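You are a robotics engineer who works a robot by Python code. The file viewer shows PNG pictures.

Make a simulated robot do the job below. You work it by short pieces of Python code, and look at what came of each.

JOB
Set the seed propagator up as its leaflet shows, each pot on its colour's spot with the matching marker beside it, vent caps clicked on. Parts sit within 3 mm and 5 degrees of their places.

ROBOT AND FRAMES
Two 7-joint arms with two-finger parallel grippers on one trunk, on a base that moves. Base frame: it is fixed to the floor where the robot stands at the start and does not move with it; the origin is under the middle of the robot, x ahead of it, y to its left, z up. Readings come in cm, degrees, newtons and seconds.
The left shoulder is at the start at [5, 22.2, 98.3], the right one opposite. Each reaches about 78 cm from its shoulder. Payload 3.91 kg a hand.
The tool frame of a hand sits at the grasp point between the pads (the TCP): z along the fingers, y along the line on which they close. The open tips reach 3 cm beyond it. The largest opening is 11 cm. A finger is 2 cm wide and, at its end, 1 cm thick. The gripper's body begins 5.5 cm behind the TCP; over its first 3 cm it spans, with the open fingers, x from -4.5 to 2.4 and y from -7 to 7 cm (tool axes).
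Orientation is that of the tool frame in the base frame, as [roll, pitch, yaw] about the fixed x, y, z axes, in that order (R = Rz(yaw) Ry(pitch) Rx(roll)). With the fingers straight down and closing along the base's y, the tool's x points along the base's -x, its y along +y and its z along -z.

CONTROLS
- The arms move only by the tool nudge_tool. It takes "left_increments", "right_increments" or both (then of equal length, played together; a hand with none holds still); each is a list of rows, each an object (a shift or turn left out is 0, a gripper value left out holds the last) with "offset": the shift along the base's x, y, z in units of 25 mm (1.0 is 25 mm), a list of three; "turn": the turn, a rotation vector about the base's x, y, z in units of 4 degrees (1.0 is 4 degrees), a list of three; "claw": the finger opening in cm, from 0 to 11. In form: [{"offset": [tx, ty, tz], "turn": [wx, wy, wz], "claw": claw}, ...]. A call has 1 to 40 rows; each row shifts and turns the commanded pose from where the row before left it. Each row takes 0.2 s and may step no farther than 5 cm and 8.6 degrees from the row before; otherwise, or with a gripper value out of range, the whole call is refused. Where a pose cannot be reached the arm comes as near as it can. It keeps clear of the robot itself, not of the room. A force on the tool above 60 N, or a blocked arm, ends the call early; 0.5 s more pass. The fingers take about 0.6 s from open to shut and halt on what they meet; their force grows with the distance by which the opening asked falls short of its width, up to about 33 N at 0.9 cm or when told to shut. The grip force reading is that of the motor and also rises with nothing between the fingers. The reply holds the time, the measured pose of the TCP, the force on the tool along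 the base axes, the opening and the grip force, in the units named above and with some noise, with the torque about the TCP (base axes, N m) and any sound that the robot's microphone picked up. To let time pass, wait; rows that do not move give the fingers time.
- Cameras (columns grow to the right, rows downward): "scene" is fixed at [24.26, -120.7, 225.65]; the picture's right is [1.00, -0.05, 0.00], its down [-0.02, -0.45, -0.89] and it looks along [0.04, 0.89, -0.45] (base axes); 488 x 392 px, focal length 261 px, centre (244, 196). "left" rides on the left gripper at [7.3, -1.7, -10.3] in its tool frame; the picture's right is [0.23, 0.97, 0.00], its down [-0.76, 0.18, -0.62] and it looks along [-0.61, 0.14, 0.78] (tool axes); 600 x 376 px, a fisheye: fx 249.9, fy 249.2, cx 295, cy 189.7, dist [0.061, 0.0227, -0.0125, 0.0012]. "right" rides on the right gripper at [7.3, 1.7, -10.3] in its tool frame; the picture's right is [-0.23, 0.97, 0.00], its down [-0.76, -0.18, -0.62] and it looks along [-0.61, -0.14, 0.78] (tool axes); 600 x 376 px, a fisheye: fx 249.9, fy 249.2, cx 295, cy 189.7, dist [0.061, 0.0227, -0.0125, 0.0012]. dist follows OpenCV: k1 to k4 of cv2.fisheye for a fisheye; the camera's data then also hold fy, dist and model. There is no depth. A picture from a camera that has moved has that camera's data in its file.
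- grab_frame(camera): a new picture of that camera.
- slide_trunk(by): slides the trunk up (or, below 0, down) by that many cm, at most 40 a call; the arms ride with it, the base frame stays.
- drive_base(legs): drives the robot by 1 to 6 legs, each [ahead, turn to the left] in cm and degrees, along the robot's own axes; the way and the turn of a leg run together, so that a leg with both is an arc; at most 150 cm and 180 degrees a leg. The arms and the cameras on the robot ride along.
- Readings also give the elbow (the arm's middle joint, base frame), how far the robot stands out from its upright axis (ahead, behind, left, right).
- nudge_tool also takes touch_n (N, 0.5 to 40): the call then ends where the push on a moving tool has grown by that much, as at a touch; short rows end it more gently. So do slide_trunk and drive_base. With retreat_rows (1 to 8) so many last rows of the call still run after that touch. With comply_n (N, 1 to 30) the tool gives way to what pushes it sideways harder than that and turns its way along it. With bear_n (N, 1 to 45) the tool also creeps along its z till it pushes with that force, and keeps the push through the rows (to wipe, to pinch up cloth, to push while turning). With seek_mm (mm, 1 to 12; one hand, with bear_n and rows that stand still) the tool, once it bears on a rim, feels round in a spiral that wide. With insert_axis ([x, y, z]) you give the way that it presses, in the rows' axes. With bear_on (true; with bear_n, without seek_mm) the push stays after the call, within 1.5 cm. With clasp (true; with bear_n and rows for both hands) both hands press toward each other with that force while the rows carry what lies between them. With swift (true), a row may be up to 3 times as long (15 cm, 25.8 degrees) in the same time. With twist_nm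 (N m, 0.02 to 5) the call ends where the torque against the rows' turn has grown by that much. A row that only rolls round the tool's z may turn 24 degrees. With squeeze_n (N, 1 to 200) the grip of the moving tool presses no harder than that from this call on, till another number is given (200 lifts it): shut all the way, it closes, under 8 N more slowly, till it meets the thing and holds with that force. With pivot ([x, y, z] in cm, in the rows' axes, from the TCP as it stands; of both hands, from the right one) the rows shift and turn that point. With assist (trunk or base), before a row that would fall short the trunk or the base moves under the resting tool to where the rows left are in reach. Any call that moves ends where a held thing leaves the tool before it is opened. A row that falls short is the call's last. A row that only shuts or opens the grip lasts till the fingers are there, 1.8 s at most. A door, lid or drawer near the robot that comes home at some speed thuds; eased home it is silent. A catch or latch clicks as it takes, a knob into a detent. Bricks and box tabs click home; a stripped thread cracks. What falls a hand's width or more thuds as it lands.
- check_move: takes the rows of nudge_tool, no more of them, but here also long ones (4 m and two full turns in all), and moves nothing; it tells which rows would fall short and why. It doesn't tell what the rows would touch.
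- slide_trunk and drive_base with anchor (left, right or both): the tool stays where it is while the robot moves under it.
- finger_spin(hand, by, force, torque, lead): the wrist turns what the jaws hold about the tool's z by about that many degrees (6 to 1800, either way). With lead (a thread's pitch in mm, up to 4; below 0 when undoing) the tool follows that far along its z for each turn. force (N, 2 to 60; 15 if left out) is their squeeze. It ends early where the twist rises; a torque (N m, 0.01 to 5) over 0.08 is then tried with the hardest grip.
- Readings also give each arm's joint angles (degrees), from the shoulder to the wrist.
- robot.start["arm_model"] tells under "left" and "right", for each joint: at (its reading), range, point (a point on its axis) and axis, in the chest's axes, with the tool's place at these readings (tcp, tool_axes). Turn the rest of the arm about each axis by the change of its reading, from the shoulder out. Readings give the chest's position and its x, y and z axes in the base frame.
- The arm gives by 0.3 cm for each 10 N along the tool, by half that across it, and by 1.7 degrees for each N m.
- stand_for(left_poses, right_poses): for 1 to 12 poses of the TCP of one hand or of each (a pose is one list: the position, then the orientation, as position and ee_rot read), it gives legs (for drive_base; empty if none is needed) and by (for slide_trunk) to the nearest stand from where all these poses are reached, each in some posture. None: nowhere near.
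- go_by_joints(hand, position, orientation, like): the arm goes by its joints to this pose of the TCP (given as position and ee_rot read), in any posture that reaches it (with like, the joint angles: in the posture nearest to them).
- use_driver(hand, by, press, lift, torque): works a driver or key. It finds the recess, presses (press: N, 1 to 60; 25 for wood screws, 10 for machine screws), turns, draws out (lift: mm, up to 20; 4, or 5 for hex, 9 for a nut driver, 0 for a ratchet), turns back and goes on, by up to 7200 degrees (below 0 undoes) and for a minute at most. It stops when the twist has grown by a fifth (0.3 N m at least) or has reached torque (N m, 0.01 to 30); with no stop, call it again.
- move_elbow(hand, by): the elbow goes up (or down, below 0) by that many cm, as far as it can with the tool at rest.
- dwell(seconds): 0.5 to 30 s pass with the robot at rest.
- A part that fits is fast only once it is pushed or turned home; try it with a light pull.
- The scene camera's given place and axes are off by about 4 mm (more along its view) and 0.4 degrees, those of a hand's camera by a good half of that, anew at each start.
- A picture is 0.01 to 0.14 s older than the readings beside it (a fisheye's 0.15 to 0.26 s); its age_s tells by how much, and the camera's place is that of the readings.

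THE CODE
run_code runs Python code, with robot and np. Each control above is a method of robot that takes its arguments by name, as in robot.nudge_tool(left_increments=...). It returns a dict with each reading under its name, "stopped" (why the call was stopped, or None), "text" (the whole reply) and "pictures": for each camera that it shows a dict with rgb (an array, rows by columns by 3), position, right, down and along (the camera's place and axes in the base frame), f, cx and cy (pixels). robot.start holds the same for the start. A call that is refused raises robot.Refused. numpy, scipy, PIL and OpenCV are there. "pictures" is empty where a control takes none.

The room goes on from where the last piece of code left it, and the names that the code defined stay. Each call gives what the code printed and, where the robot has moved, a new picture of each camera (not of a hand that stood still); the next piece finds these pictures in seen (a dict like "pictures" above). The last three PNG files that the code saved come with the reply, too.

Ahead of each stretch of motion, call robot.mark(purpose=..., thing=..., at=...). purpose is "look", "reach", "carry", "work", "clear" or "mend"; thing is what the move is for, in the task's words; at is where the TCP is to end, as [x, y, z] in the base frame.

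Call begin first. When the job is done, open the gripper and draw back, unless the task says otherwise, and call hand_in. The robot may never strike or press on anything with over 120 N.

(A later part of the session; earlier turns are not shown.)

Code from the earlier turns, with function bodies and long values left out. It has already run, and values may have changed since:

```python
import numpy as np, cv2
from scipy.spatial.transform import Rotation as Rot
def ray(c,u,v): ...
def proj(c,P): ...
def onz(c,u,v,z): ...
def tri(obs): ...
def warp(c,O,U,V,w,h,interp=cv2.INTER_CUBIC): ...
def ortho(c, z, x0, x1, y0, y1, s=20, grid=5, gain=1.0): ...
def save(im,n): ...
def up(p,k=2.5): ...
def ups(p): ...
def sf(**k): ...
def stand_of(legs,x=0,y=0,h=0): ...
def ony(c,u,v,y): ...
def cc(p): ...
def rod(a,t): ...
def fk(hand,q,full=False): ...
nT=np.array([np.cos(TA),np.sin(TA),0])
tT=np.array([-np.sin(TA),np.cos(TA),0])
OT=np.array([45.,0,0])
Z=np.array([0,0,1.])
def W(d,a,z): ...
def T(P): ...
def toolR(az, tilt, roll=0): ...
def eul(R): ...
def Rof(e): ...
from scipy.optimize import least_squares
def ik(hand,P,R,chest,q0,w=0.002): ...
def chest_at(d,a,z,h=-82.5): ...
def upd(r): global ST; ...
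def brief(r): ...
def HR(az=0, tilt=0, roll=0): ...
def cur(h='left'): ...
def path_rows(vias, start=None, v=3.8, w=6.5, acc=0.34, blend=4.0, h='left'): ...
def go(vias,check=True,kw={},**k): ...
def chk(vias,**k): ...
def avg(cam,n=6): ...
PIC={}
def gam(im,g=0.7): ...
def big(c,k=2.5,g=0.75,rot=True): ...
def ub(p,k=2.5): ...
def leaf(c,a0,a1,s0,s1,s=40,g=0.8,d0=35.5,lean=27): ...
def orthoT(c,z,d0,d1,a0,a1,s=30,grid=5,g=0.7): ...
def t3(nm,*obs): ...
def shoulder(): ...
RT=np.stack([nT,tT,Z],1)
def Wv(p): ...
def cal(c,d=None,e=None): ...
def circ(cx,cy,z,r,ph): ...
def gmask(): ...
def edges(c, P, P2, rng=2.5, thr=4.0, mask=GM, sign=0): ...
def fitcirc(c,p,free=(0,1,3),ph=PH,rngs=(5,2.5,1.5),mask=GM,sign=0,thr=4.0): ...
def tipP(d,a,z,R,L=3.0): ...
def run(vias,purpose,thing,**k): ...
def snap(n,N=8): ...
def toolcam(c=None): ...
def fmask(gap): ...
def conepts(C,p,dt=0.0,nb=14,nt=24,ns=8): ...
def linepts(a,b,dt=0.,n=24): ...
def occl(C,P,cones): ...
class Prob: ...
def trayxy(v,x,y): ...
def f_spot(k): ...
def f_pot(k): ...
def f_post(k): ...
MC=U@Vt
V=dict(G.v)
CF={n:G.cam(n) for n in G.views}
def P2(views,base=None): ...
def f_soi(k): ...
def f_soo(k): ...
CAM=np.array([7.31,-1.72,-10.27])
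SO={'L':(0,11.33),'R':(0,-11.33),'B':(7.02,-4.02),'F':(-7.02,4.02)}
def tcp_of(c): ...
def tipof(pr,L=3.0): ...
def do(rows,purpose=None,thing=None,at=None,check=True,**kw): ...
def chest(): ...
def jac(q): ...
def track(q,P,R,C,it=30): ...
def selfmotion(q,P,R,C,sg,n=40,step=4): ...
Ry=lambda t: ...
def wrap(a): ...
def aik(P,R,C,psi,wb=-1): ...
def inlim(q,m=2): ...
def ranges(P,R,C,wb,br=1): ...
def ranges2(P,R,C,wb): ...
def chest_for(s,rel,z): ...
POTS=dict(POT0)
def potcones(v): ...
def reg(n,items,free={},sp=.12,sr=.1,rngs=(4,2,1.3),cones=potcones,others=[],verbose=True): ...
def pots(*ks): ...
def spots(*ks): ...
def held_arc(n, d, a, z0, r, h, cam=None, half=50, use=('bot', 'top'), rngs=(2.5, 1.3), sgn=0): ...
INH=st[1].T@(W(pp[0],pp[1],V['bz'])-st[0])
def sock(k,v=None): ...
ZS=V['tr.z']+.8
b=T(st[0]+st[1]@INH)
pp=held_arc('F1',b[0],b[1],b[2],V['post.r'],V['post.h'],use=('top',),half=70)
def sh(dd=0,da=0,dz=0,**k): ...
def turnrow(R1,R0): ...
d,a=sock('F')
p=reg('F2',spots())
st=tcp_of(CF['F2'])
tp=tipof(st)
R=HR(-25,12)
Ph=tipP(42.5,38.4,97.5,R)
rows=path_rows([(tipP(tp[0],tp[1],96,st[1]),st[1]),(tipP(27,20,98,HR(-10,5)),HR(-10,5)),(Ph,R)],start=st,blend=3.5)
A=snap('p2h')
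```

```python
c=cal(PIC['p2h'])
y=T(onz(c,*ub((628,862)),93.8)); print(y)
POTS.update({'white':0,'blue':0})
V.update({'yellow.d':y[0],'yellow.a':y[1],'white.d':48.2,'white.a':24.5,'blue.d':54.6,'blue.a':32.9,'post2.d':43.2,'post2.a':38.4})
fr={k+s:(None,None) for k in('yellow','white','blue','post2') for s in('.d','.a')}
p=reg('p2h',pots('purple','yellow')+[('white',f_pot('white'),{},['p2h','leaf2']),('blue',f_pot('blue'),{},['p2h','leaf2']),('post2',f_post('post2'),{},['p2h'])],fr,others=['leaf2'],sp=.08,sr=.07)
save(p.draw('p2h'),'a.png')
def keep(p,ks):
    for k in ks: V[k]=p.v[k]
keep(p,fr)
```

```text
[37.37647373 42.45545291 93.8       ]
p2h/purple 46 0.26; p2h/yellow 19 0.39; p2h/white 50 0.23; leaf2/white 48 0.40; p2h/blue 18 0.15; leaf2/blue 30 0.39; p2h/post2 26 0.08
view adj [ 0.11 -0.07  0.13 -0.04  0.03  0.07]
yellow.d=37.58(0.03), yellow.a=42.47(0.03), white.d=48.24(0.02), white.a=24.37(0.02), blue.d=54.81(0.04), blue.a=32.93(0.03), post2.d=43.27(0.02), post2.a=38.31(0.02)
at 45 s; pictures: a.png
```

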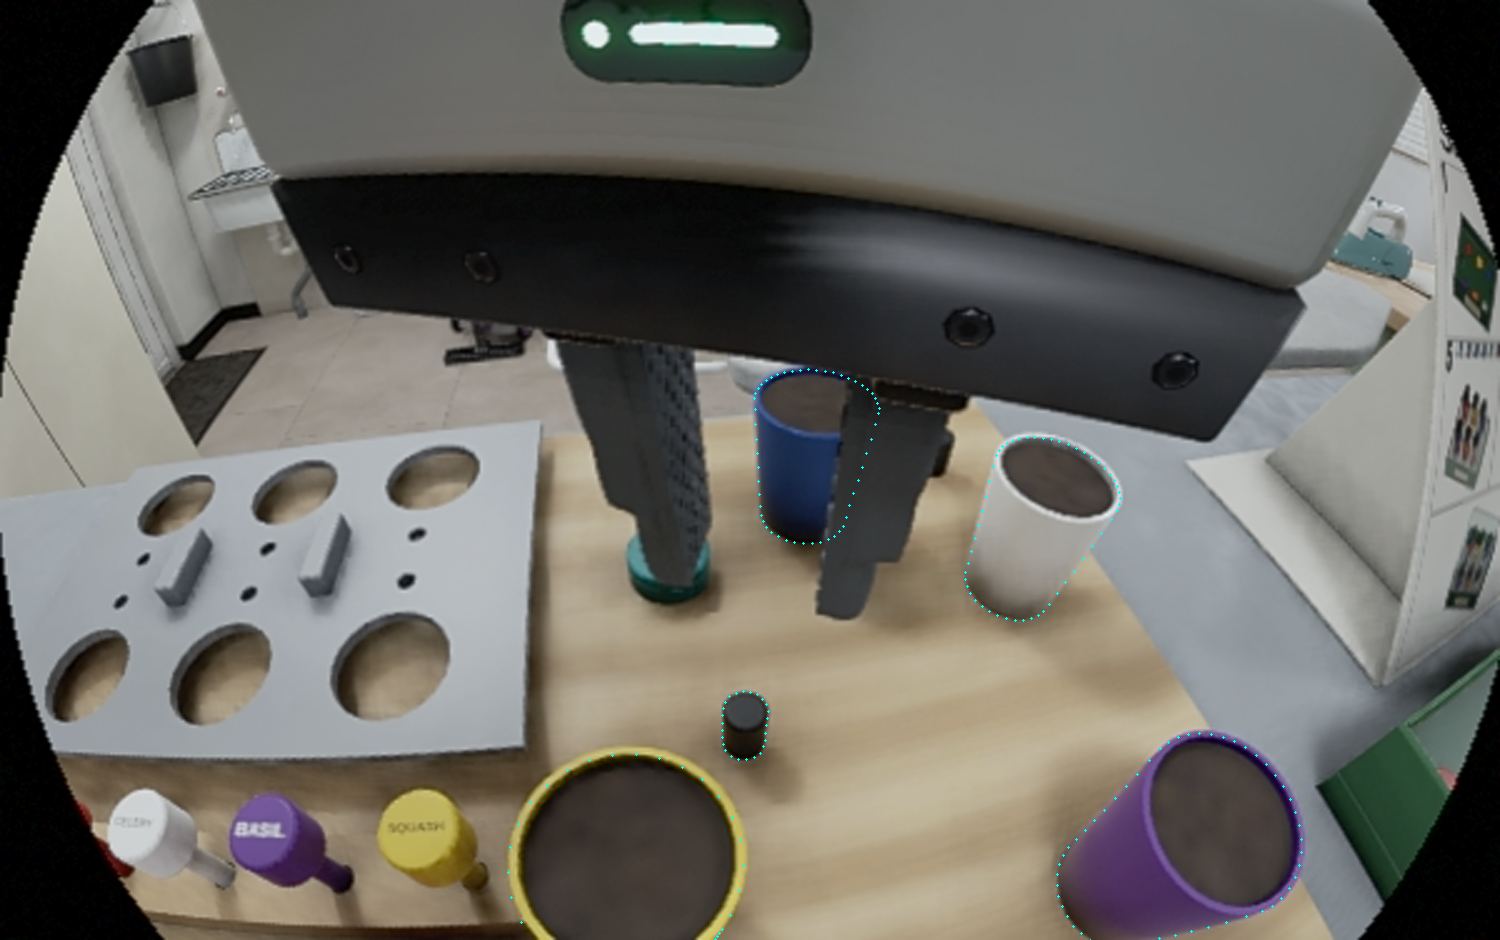

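```python
GY=-0.1
def gripP(d,a,z,R,L=3.0,x=0): return W(d,a,z)-R@np.array([x,GY,L])
st=tcp_of(CF['p2h']); R=HR(-35,0); Pg=gripP(V['post2.d'],V['post2.a'],88.15,R)
rows=path_rows([(Pg+3.5*Z,R),(Pg,R)],start=st,v=2.6,w=5)+[{},{'claw':0.0}]
r=do(rows,'reach','post',Pg)
A=snap('p2g'); p=reg('p2g',pots('purple','yellow','white'))
st=tcp_of(CF['p2g']); print(tipof(st))
pp=held_arc('p2g',V['post2.d'],V['post2.a'],V['bz'],V['post.r'],V['post.h'])
INH=st[1].T@(W(pp[0],pp[1],V['bz'])-st[0]); print('post bottom in tool',INH)
p.add('p2g','post2',f_post('post2')); save(p.draw('p2g'),'a.png')
```

```text
t 48.2 stop None | T [43.12 38.56 91.05] rot [-179.7, 0.3, 152.7] F [-0.3, 0.3, -0.2] gap 1.49 15.1 | q [73.0, 100.9, -77.2, 76.0, 94.3, -86.7, 2.9] elb [ 19.  55. 112.]
p2g/purple 36 0.46; p2g/yellow 17 0.22
view adj [ 0.18  0.01 -0.01 -0.26  0.02  0.26]

[43.20266954 38.52029391 87.94382501]
arc fit [43.08 38.42] 30 [ 0.3 -0.3 -0.4 -0.2 -0.2 -0.4 -0.   0.   0.  -0.3 -0.1 -0.1 -0.   0.
  0.1 -0.6 -0.7 -0.6 -0.3 -0.2 -0.2  0.   0.   0.   0.1 -0.1 -0.1 -0.
 -0.1 -0.2]
post bottom in tool [ 0.04879989 -0.14252276  3.97331688]
at 48 s; pictures: scene, left, a.png
```

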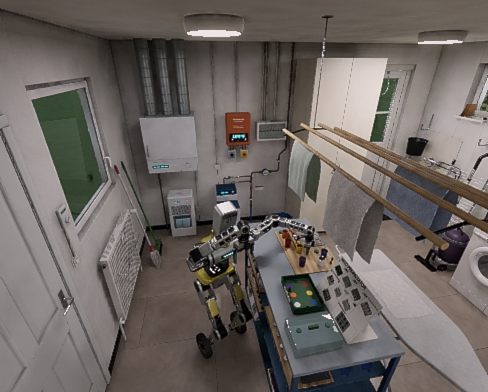

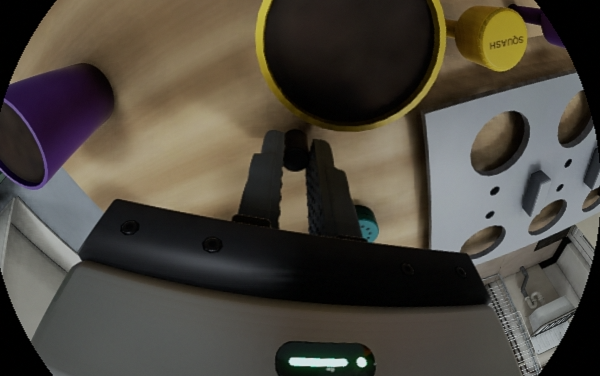

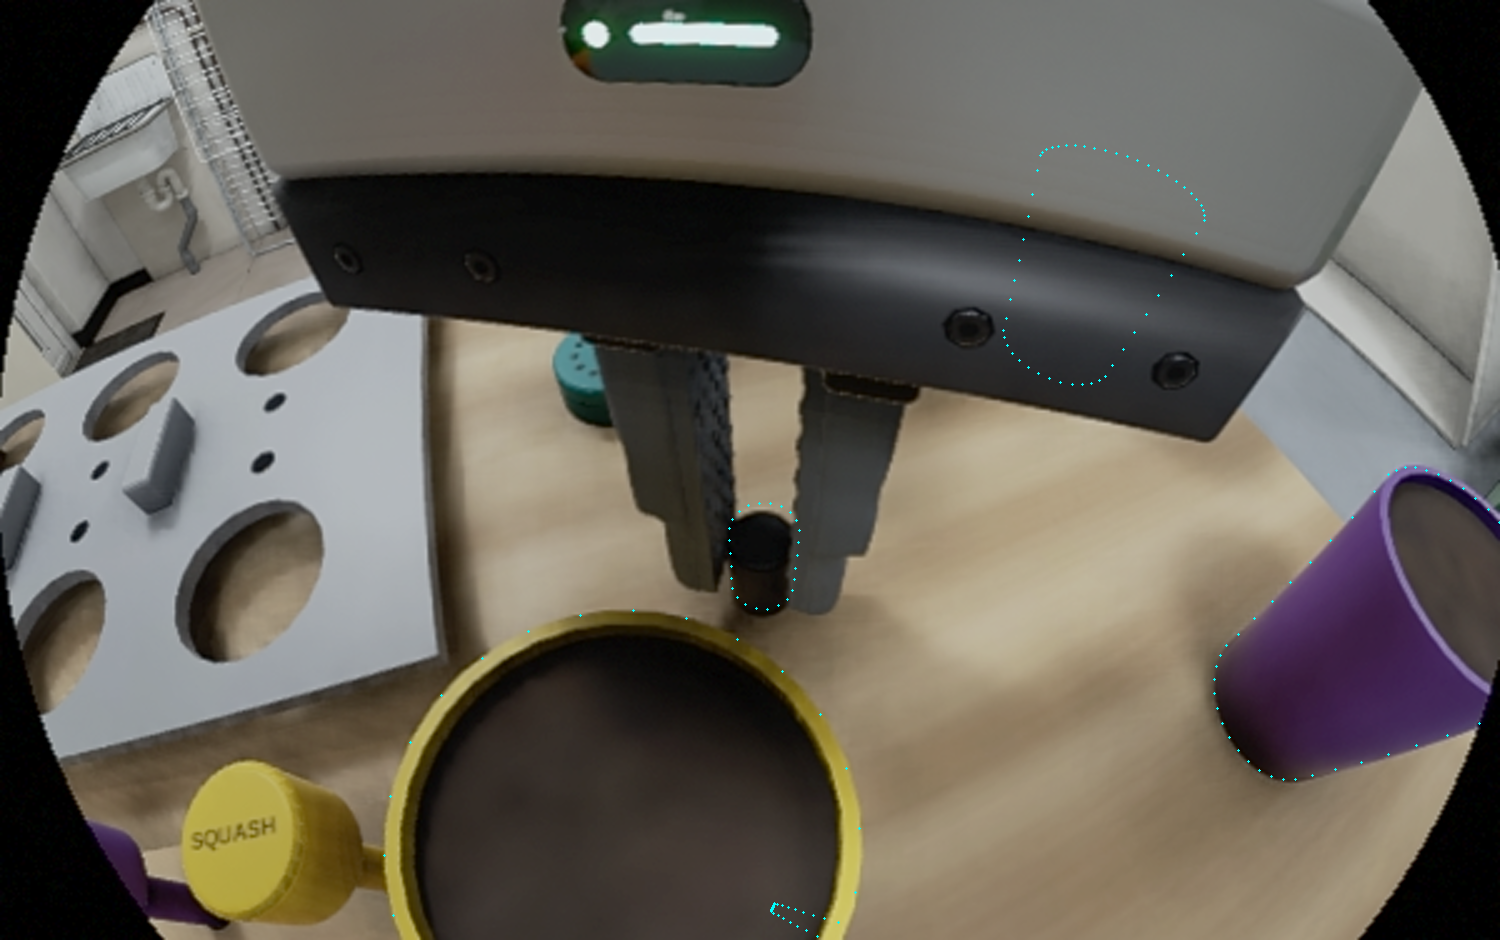

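```python
INH=np.array([0.02,-0.13,4.0])
st=tcp_of(cal(PIC['p2g'])); tp=tipof(st)
R=HR(-91,0); d,a=sock('L')
Ph=W(d,a,ZS+1.0)-R@INH
rows=path_rows([(tipP(tp[0]+.2,tp[1]-.2,98,st[1]),st[1]),(tipP(d,a-.3,97.5,R),R),(Ph,R)],start=st,blend=3.2)
r=do(rows,'carry','post',Ph)
A=snap('L1'); p=reg('L1',spots()); save(p.draw('L1'),'a.png')
st=tcp_of(CF['L1']); b=T(st[0]+st[1]@INH); print('post bottom',b,'target',sock('L'))
pp=held_arc('L1',b[0],b[1],b[2],V['post.r'],V['post.h'],use=('top',),half=70)
```

```text
t 51.9 stop None | T [23.76 11.37 93.67] rot [179.8, -0.1, 96.5] F [-0.3, 0.8, 0.0] gap 1.49 14.9 | q [78.6, 69.5, -70.8, 103.0, 87.9, -99.3, 3.9] elb [ 24.  40. 108.]
L1/spot_red 10 0.12; L1/spot_purple 24 0.15
view adj [ 0.12 -0.15  0.01 -0.02 -0.04 -0.04]

post bottom [23.78022642 11.2179826  89.53046525] target (np.float64(23.564548029760676), np.float64(11.532226947518446))
arc fit [23.78 11.21] 14 [-1.3  0.1  0.   0.1  0.   0.1 -0.   0.  -0.2 -0.4 -0.5  0.5  0.1  0.1]
at 52 s; pictures: scene, left, a.png
```

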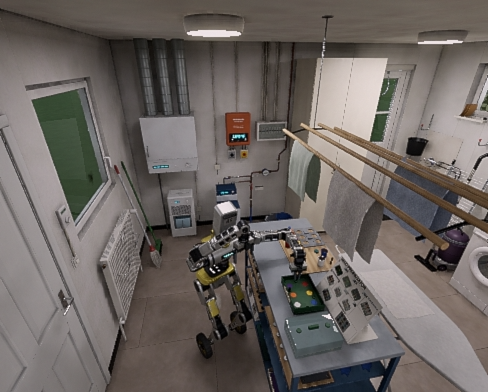

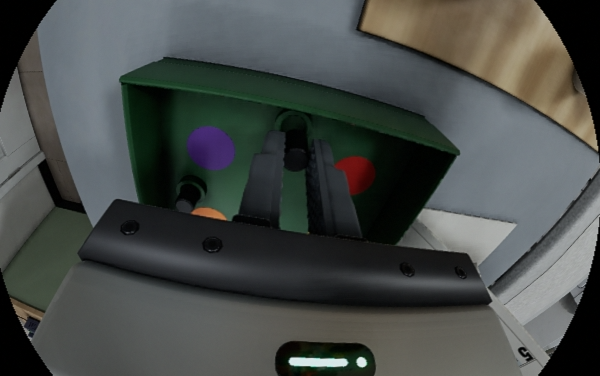

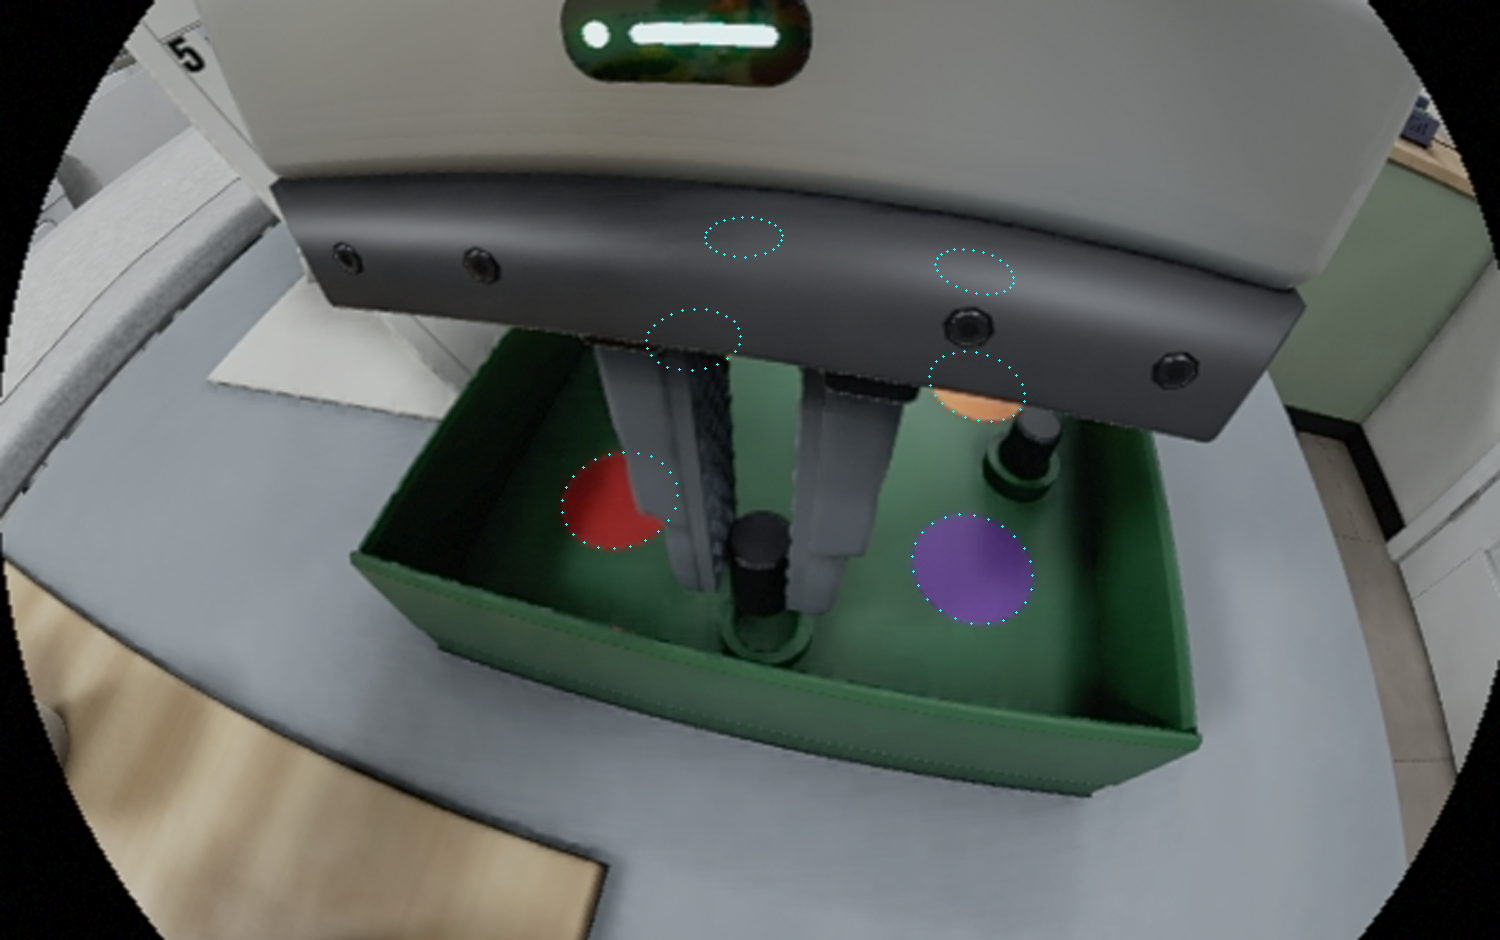

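```python
def lower(b,d,a,zend,thing,tn=4,first=.3,step=.35,extra=.35,tr=None):
    n=int(np.ceil((b[2]-first-(zend-extra))/step)); s=(b[2]-first-(zend-extra))/n
    r0=sh(d-b[0],a-b[1],-first)
    if tr is not None: r0['turn']=tr
    at=cur()[0]+(d-b[0])*nT+(a-b[1])*tT+(zend-b[2])*Z
    return do([r0]+[sh(dz=-s)]*n,'carry',thing,at,touch_n=tn)
r=lower(b,*sock('L'),V['tr.z'],'post')
A=snap('L2'); p=reg('L2',spots()); st=tcp_of(CF['L2']); print('post bottom',T(st[0]+st[1]@INH))
save(big(A,4,.55)[500:1200,850:1600],'a.png')
```

```text
t 53.8 stop stopped in row 7 (left hand): the force on the tool changed by as much as was asked; the commanded pose now lies on the row's line, as far along as the tool got | T [23.68 11.81 91.88] rot [179.7, -0.1, 96.5] F [-0.4, -0.3, 0.4] gap 1.49 15.1 | q [76.3, 70.4, -71.4, 104.1, 86.8, -96.8, 4.2] elb [ 24.  40. 108.]
["stopped in row 7 (left hand): the force on the tool changed by as much as was asked; the commanded pose now lies on the row's line, as far along as the tool got"]
L2/spot_red 10 0.16; L2/spot_purple 24 0.17
view adj [ 0.11 -0.1  -0.12 -0.   -0.04 -0.06]

post bottom [23.5810005  11.5067316  87.77444946]
at 54 s; pictures: scene, left, a.png
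```

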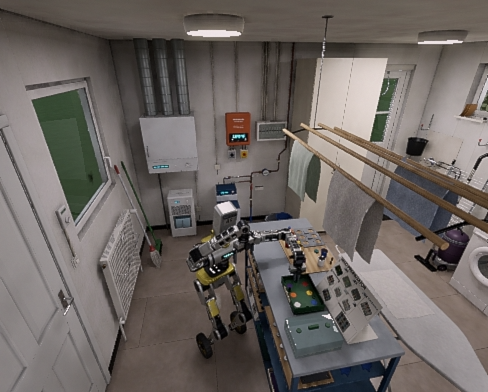

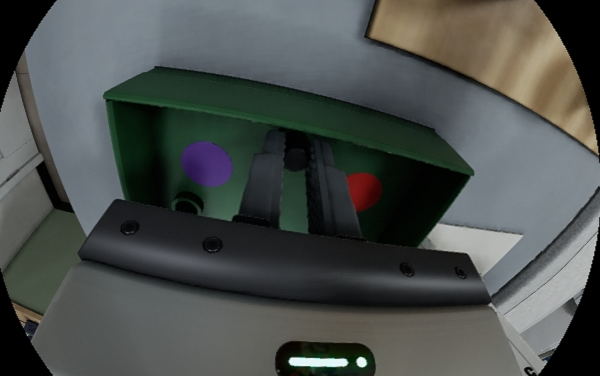

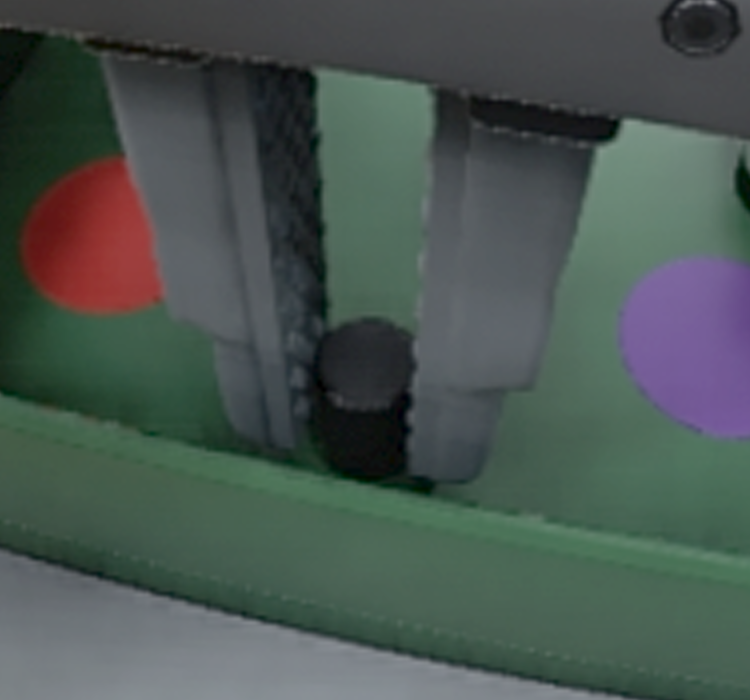

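```python
st=tcp_of(CF['L2']); tp=tipof(st)
r=do([{'claw':2.8}],'clear','post',st[0])
R=HR(-10,20); Ph=tipP(55.5,25.5,97.5,R)
rows=path_rows([(tipP(tp[0],tp[1]-.2,96.5,st[1]),st[1]),(tipP(36,18,99.5,HR(-55,8)),HR(-55,8)),(Ph,R)],start=st,blend=3.5)
r=do(rows,'reach','post',Ph)
A=snap('p3h'); save(big(A),'a.png'); save(orthoT(cal(A),87,40,70,10,50,34),'b.png')
```

```text
t 54.4 stop None | T [23.66 11.58 91.96] rot [179.7, -0.1, 96.5] F [-0.7, 0.2, -0.3] gap 2.78 0.0 | q [76.3, 70.1, -71.4, 103.9, 86.7, -96.9, 4.2] elb [ 24.  40. 108.]
t 58.5 stop None | T [ 54.18  25.99 100.39] rot [179.9, 20.2, 177.3] F [0.5, -0.2, -0.1] gap 2.78 0.1 | q [84.4, 72.9, -59.6, 49.1, 63.4, -89.1, 23.9] elb [ 24.  42. 110.]
at 58 s; pictures: scene, left, a.png, b.png
```

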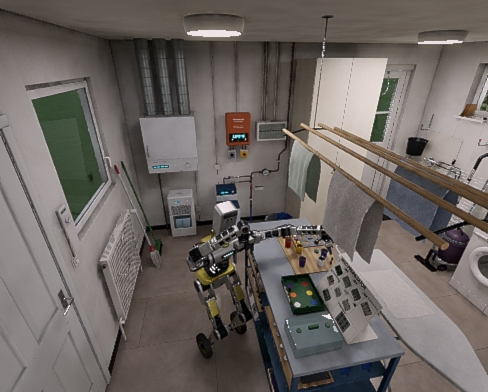

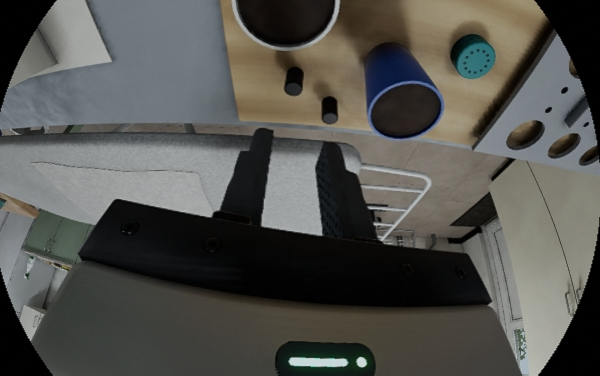

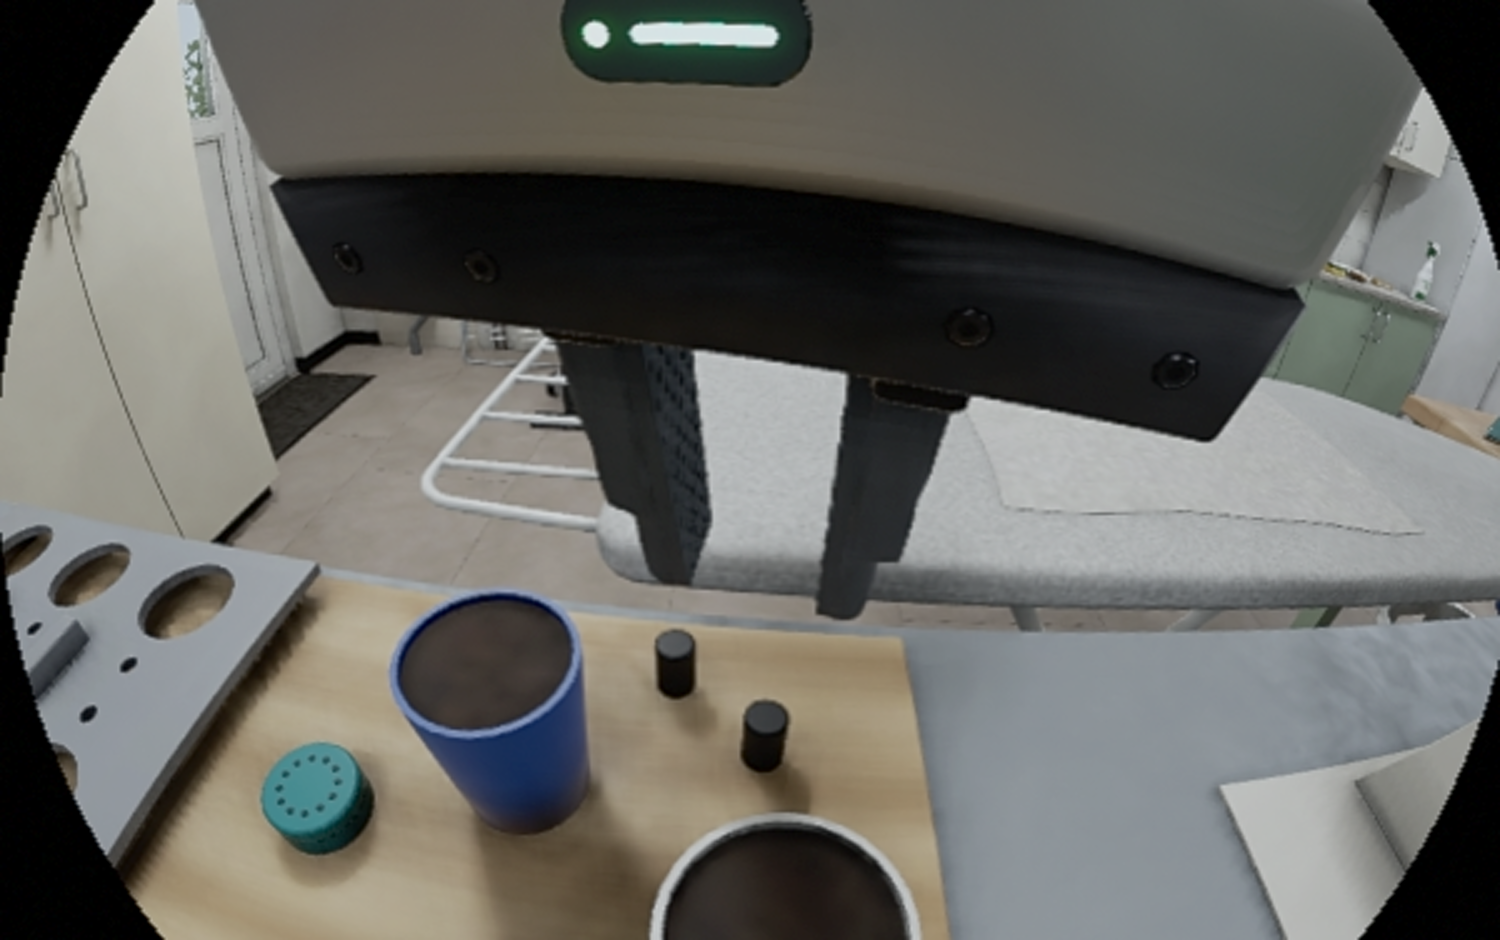

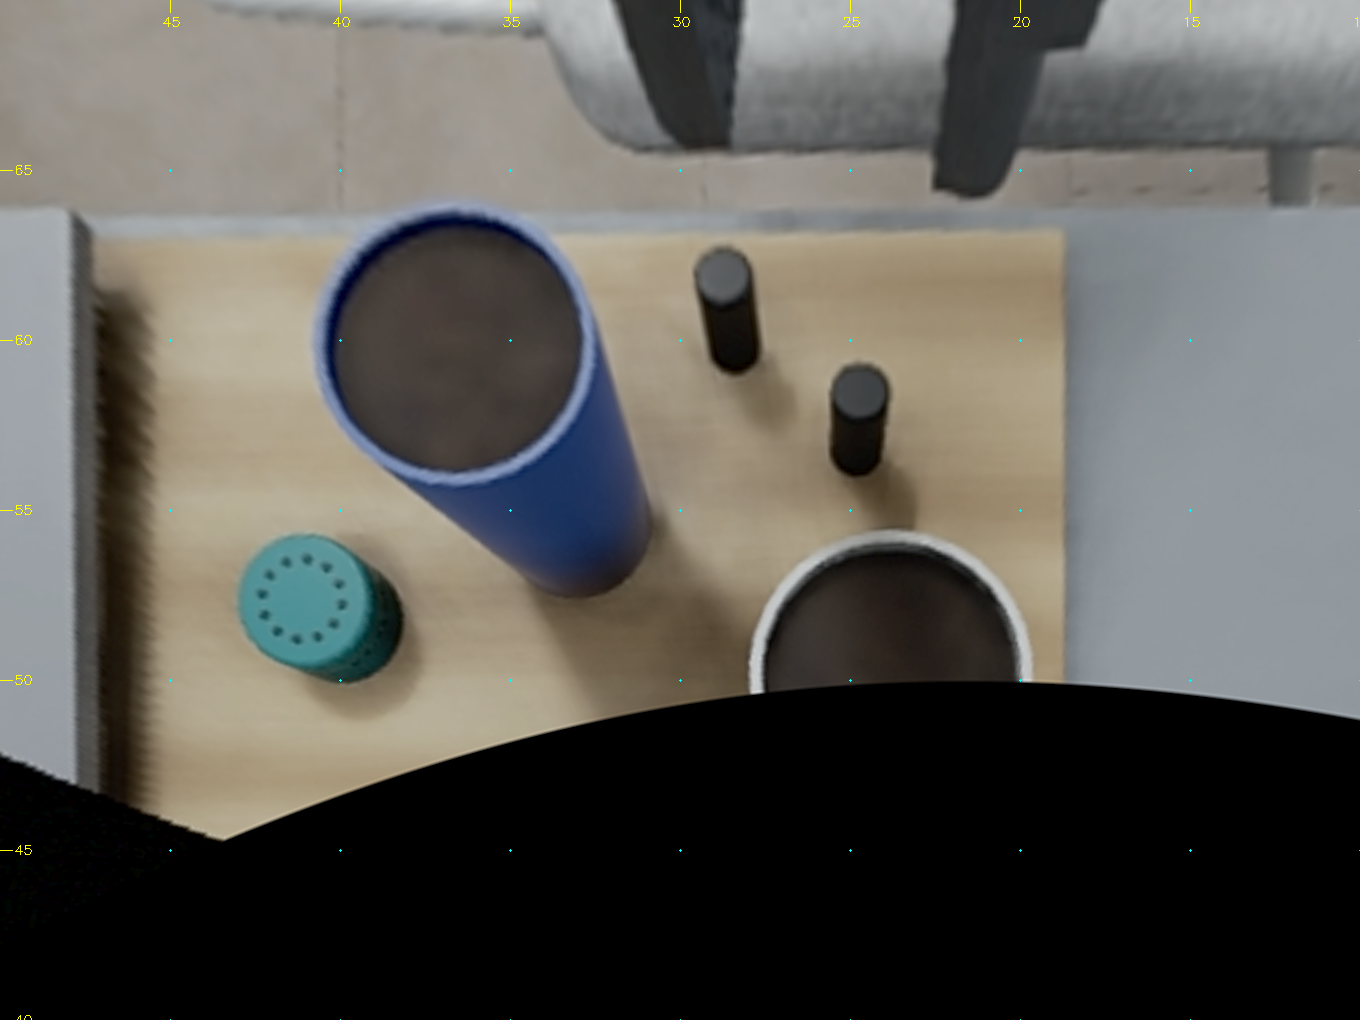

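```python
V.update({'post3.d':56.8,'post3.a':24.8,'post4.d':59.8,'post4.a':28.4,'cap1.d':51.7,'cap1.a':40,'cap.r':1.8,'cap.h':1.7})
def f_cap(k): return lambda v,C,dt: conepts(C,(v[k+'.d'],v[k+'.a'],v['bz'],v['cap.r'],v['bz']+v['cap.h'],v['cap.r']+1e-4),dt,10,14,3)
fr={k+s:(None,None) for k in('post3','post4','cap1') for s in('.d','.a')}; fr.update({'cap.r':(None,None),'cap.h':(None,None)})
fr.update({k+s:(None,.1) for k in('blue','white') for s in('.d','.a')})
p=reg('p3h',pots('white','blue')+[('post3',f_post('post3')),('post4',f_post('post4')),('cap1',f_cap('cap1'),{},['p3h','leaf2'])],fr,sp=.08,sr=.07,others=['leaf2']); keep(p,fr)
save(p.draw('p3h',4,(220,0,520,150)),'a.png')
def boxpts(x0,x1,y0,y1,z0,z1,h=.3):
    g=[np.linspace(a,b,max(2,int(np.ceil((b-a)/h))+1)) for a,b in((x0,x1),(y0,y1),(z0,z1))]
    P=np.stack(np.meshgrid(*g,indexing='ij'),-1).reshape(-1,3)
    on=np.isclose(P[:,0],x0)|np.isclose(P[:,0],x1)|np.isclose(P[:,1],y0)|np.isclose(P[:,1],y1)|np.isclose(P[:,2],z0)|np.isclose(P[:,2],z1)
    return P[on]
def hand(g):
    f=np.vstack([boxpts(-1,1,g/2,g/2+1.05,1,3),boxpts(-1.15,1.15,g/2,g/2+1.7,-5.5,1)])
    return {'fing':np.vstack([f,f*[1,-1,1]])+[0,GY,0],'body':np.vstack([boxpts(-2.4,2.4,-7,7,-8.5,-5.5,.5),boxpts(-4.5,-2.4,-2,2,-8.5,-5.5,.5),boxpts(-3.2,3.2,-7,7,-13,-8.5,.7)]),'cam':CAM+boxpts(-1.6,1.6,-1.6,1.6,-3,.6,.5)@np.stack([MC[:,0],MC[:,1],MC[:,2]],1).T}
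def conedist(Pt,c):
    cx,cy,z0,r0,z1,r1=c; z=np.clip(Pt[:,2],z0,z1); dr=np.hypot(Pt[:,0]-cx,Pt[:,1]-cy)-(r0+(r1-r0)*(z-z0)/(z1-z0)); dz=Pt[:,2]-z1
    return np.where((dr>0)&(dz>0),np.hypot(dr,dz),np.maximum(dr,dz)).min()
def clear(P,R,g,obs):
    o={}
    for k,H in hand(g).items():
        Pt=(H@R.T+P-OT)@RT; ds={n:conedist(Pt,c) for n,c in obs.items()}; n=min(ds,key=ds.get); o[k]=(n,round(float(ds[n]),2))
    return o
def postcone(k): return (V[k+'.d'],V[k+'.a'],V['bz'],.78,V['bz']+2.4,.78)
def wdist(P,R): return round(float(np.linalg.norm(P-19*R[:,2]-shoulder())),1)
obs=potcones(V); obs['post4']=postcone('post4')
for az,ti in((-10,18),(-10,20),(0,20)):
    R=HR(az,ti);P=gripP(V['post3.d'],V['post3.a'],88.4,R); print('p3',az,ti,wdist(P,R),clear(P,R,2.8,obs))
obs=potcones(V)
for az in(10,20,25,30,35):
  for ti in(22,25,28,31):
    R=HR(az,ti);P=gripP(V['post4.d'],V['post4.a'],88.5,R); print('p4',az,ti,wdist(P,R),clear(P,R,2.4,obs))
```

```text
p3h/white 12 0.36; p3h/blue 50 0.29; p3h/post3 26 0.08; p3h/post4 26 0.09; p3h/cap1 30 0.08; leaf2/cap1 21 0.10
view adj [ 0.14 -0.03  0.07  0.01 -0.02 -0.02]
white.d=48.17(0.04), white.a=24.34(0.05), blue.d=54.70(0.04), blue.a=33.00(0.04), post3.d=56.98(0.04), post3.a=24.79(0.05), post4.d=60.02(0.05), post4.a=28.37(0.05), cap1.d=51.93(0.04), cap1.a=39.99(0.05), cap.r=1.84(0.01), cap.h=1.47(0.05)
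p3 -10 18 57.1 {'fing': ('post4', 1.37), 'body': ('blue', 1.98), 'cam': ('white', 3.31)}
p3 -10 20 56.4 {'fing': ('post4', 1.37), 'body': ('blue', 1.81), 'cam': ('white', 2.95)}
p3 0 20 56.5 {'fing': ('post4', 1.61), 'body': ('blue', 1.84), 'cam': ('white', 2.86)}
p4 10 22 58.4 {'fing': ('blue', 0.04), 'body': ('blue', 1.72), 'cam': ('white', 2.49)}
p4 10 25 57.5 {'fing': ('blue', -0.03), 'body': ('blue', 1.43), 'cam': ('white', 1.83)}
p4 10 28 56.5 {'fing': ('blue', -0.12), 'body': ('blue', 1.12), 'cam': ('white', 1.16)}
p4 10 31 55.6 {'fing': ('blue', -0.14), 'body': ('blue', 0.79), 'cam': ('white', 0.47)}
p4 20 22 59.1 {'fing': ('blue', 0.52), 'body': ('blue', 1.72), 'cam': ('white', 2.49)}
p4 20 25 58.2 {'fing': ('blue', 0.52), 'body': ('blue', 1.43), 'cam': ('white', 1.83)}
p4 20 28 57.3 {'fing': ('blue', 0.53), 'body': ('blue', 1.12), 'cam': ('white', 1.16)}
p4 20 31 56.5 {'fing': ('blue', 0.53), 'body': ('blue', 0.84), 'cam': ('white', 0.47)}
p4 25 22 59.5 {'fing': ('blue', 0.8), 'body': ('blue', 1.72), 'cam': ('white', 2.49)}
p4 25 25 58.6 {'fing': ('blue', 0.8), 'body': ('blue', 1.44), 'cam': ('white', 1.83)}
p4 25 28 57.9 {'fing': ('blue', 0.8), 'body': ('blue', 1.23), 'cam': ('white', 1.16)}
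p4 25 31 57.1 {'fing': ('blue', 0.8), 'body': ('blue', 1.12), 'cam': ('white', 0.47)}
p4 30 22 59.9 {'fing': ('blue', 1.02), 'body': ('blue', 1.76), 'cam': ('white', 2.49)}
p4 30 25 59.2 {'fing': ('blue', 1.02), 'body': ('blue', 1.6), 'cam': ('white', 1.83)}
p4 30 28 58.5 {'fing': ('blue', 1.02), 'body': ('blue', 1.49), 'cam': ('white', 1.16)}
p4 30 31 57.8 {'fing': ('blue', 1.02), 'body': ('blue', 1.41), 'cam': ('white', 0.5)}
p4 35 22 60.4 {'fing': ('blue', 1.19), 'body': ('blue', 1.97), 'cam': ('white', 2.69)}
p4 35 25 59.8 {'fing': ('blue', 1.19), 'body': ('blue', 1.86), 'cam': ('white', 2.13)}
p4 35 28 59.1 {'fing': ('blue', 1.19), 'body': ('blue', 1.77), 'cam': ('white', 1.64)}
p4 35 31 58.5 {'fing': ('blue', 1.2), 'body': ('blue', 1.71), 'cam': ('white', 1.34)}
at 58 s; pictures: a.png
```

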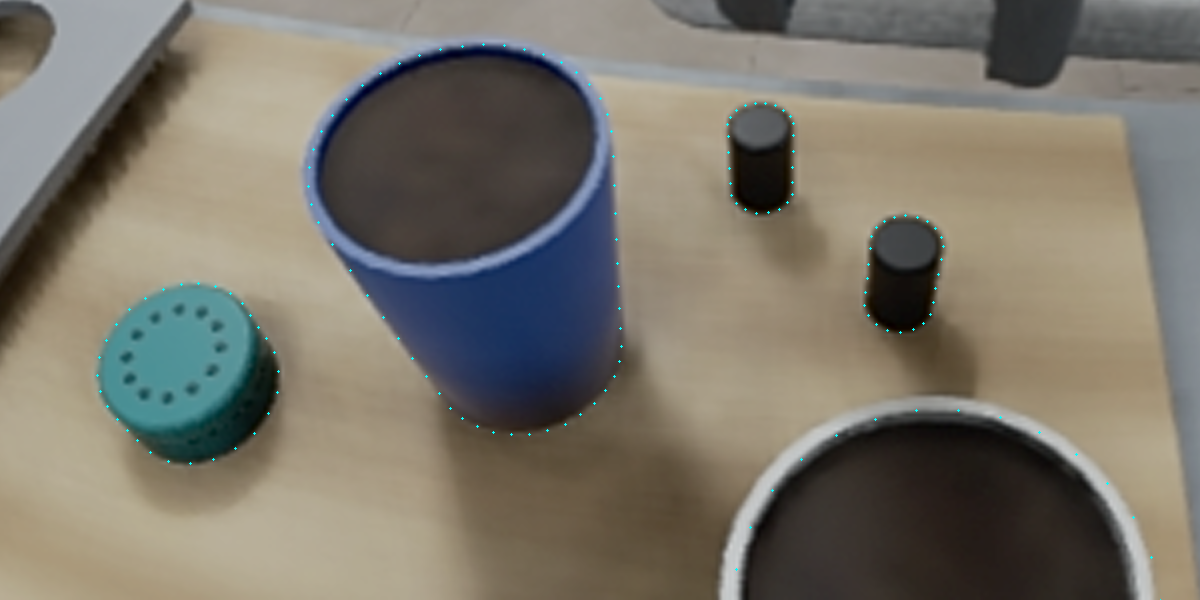

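```python
st=tcp_of(CF['p3h']); R=HR(-5,19.5); Pg=gripP(V['post3.d'],V['post3.a'],88.32,R,x=.1)
rows=path_rows([(Pg+3.5*Z,R),(Pg,R)],start=st,v=2.6,w=5)+[{},{'claw':0.0}]
r=do(rows,'reach','post',Pg)
A=snap('p3g'); p=reg('p3g',pots('blue','white')+[('post4',f_post('post4')),('cap1',f_cap('cap1'))])
st=tcp_of(CF['p3g']); print(tipof(st))
pp=held_arc('p3g',V['post3.d'],V['post3.a'],V['bz'],V['post.r'],V['post.h'],use=('top',),half=70)
INH=st[1].T@(W(pp[0],pp[1],V['bz'])-st[0]); print('post bottom in tool',INH); AX=st[1].T@Z
p.add('p3g','post3',f_post('post3')); save(p.draw('p3g'),'a.png')
```

```text
t 61.1 stop None | T [56.06 25.17 91.11] rot [179.9, 19.2, -177.7] F [0.5, 0.2, 0.6] gap 1.47 15.4 | q [77.1, 67.7, -66.2, 37.9, 69.0, -76.2, 26.8] elb [ 24.  39. 108.]
p3g/blue 18 0.38; p3g/cap1 30 0.24
view adj [ 0.34  0.04 -0.06  0.07  0.02 -0.07]

[57.28010182 25.09137867 88.17879923]
arc fit [56.83 24.98] 14 [-0.3 -0.3 -0.2  0.   0.1  0.1  0.2  0.5  0.1 -0.   0.  -0.1 -0.2 -0.3]
post bottom in tool [ 0.80462784 -0.15312981  3.998561  ]
at 61 s; pictures: scene, left, a.png
```

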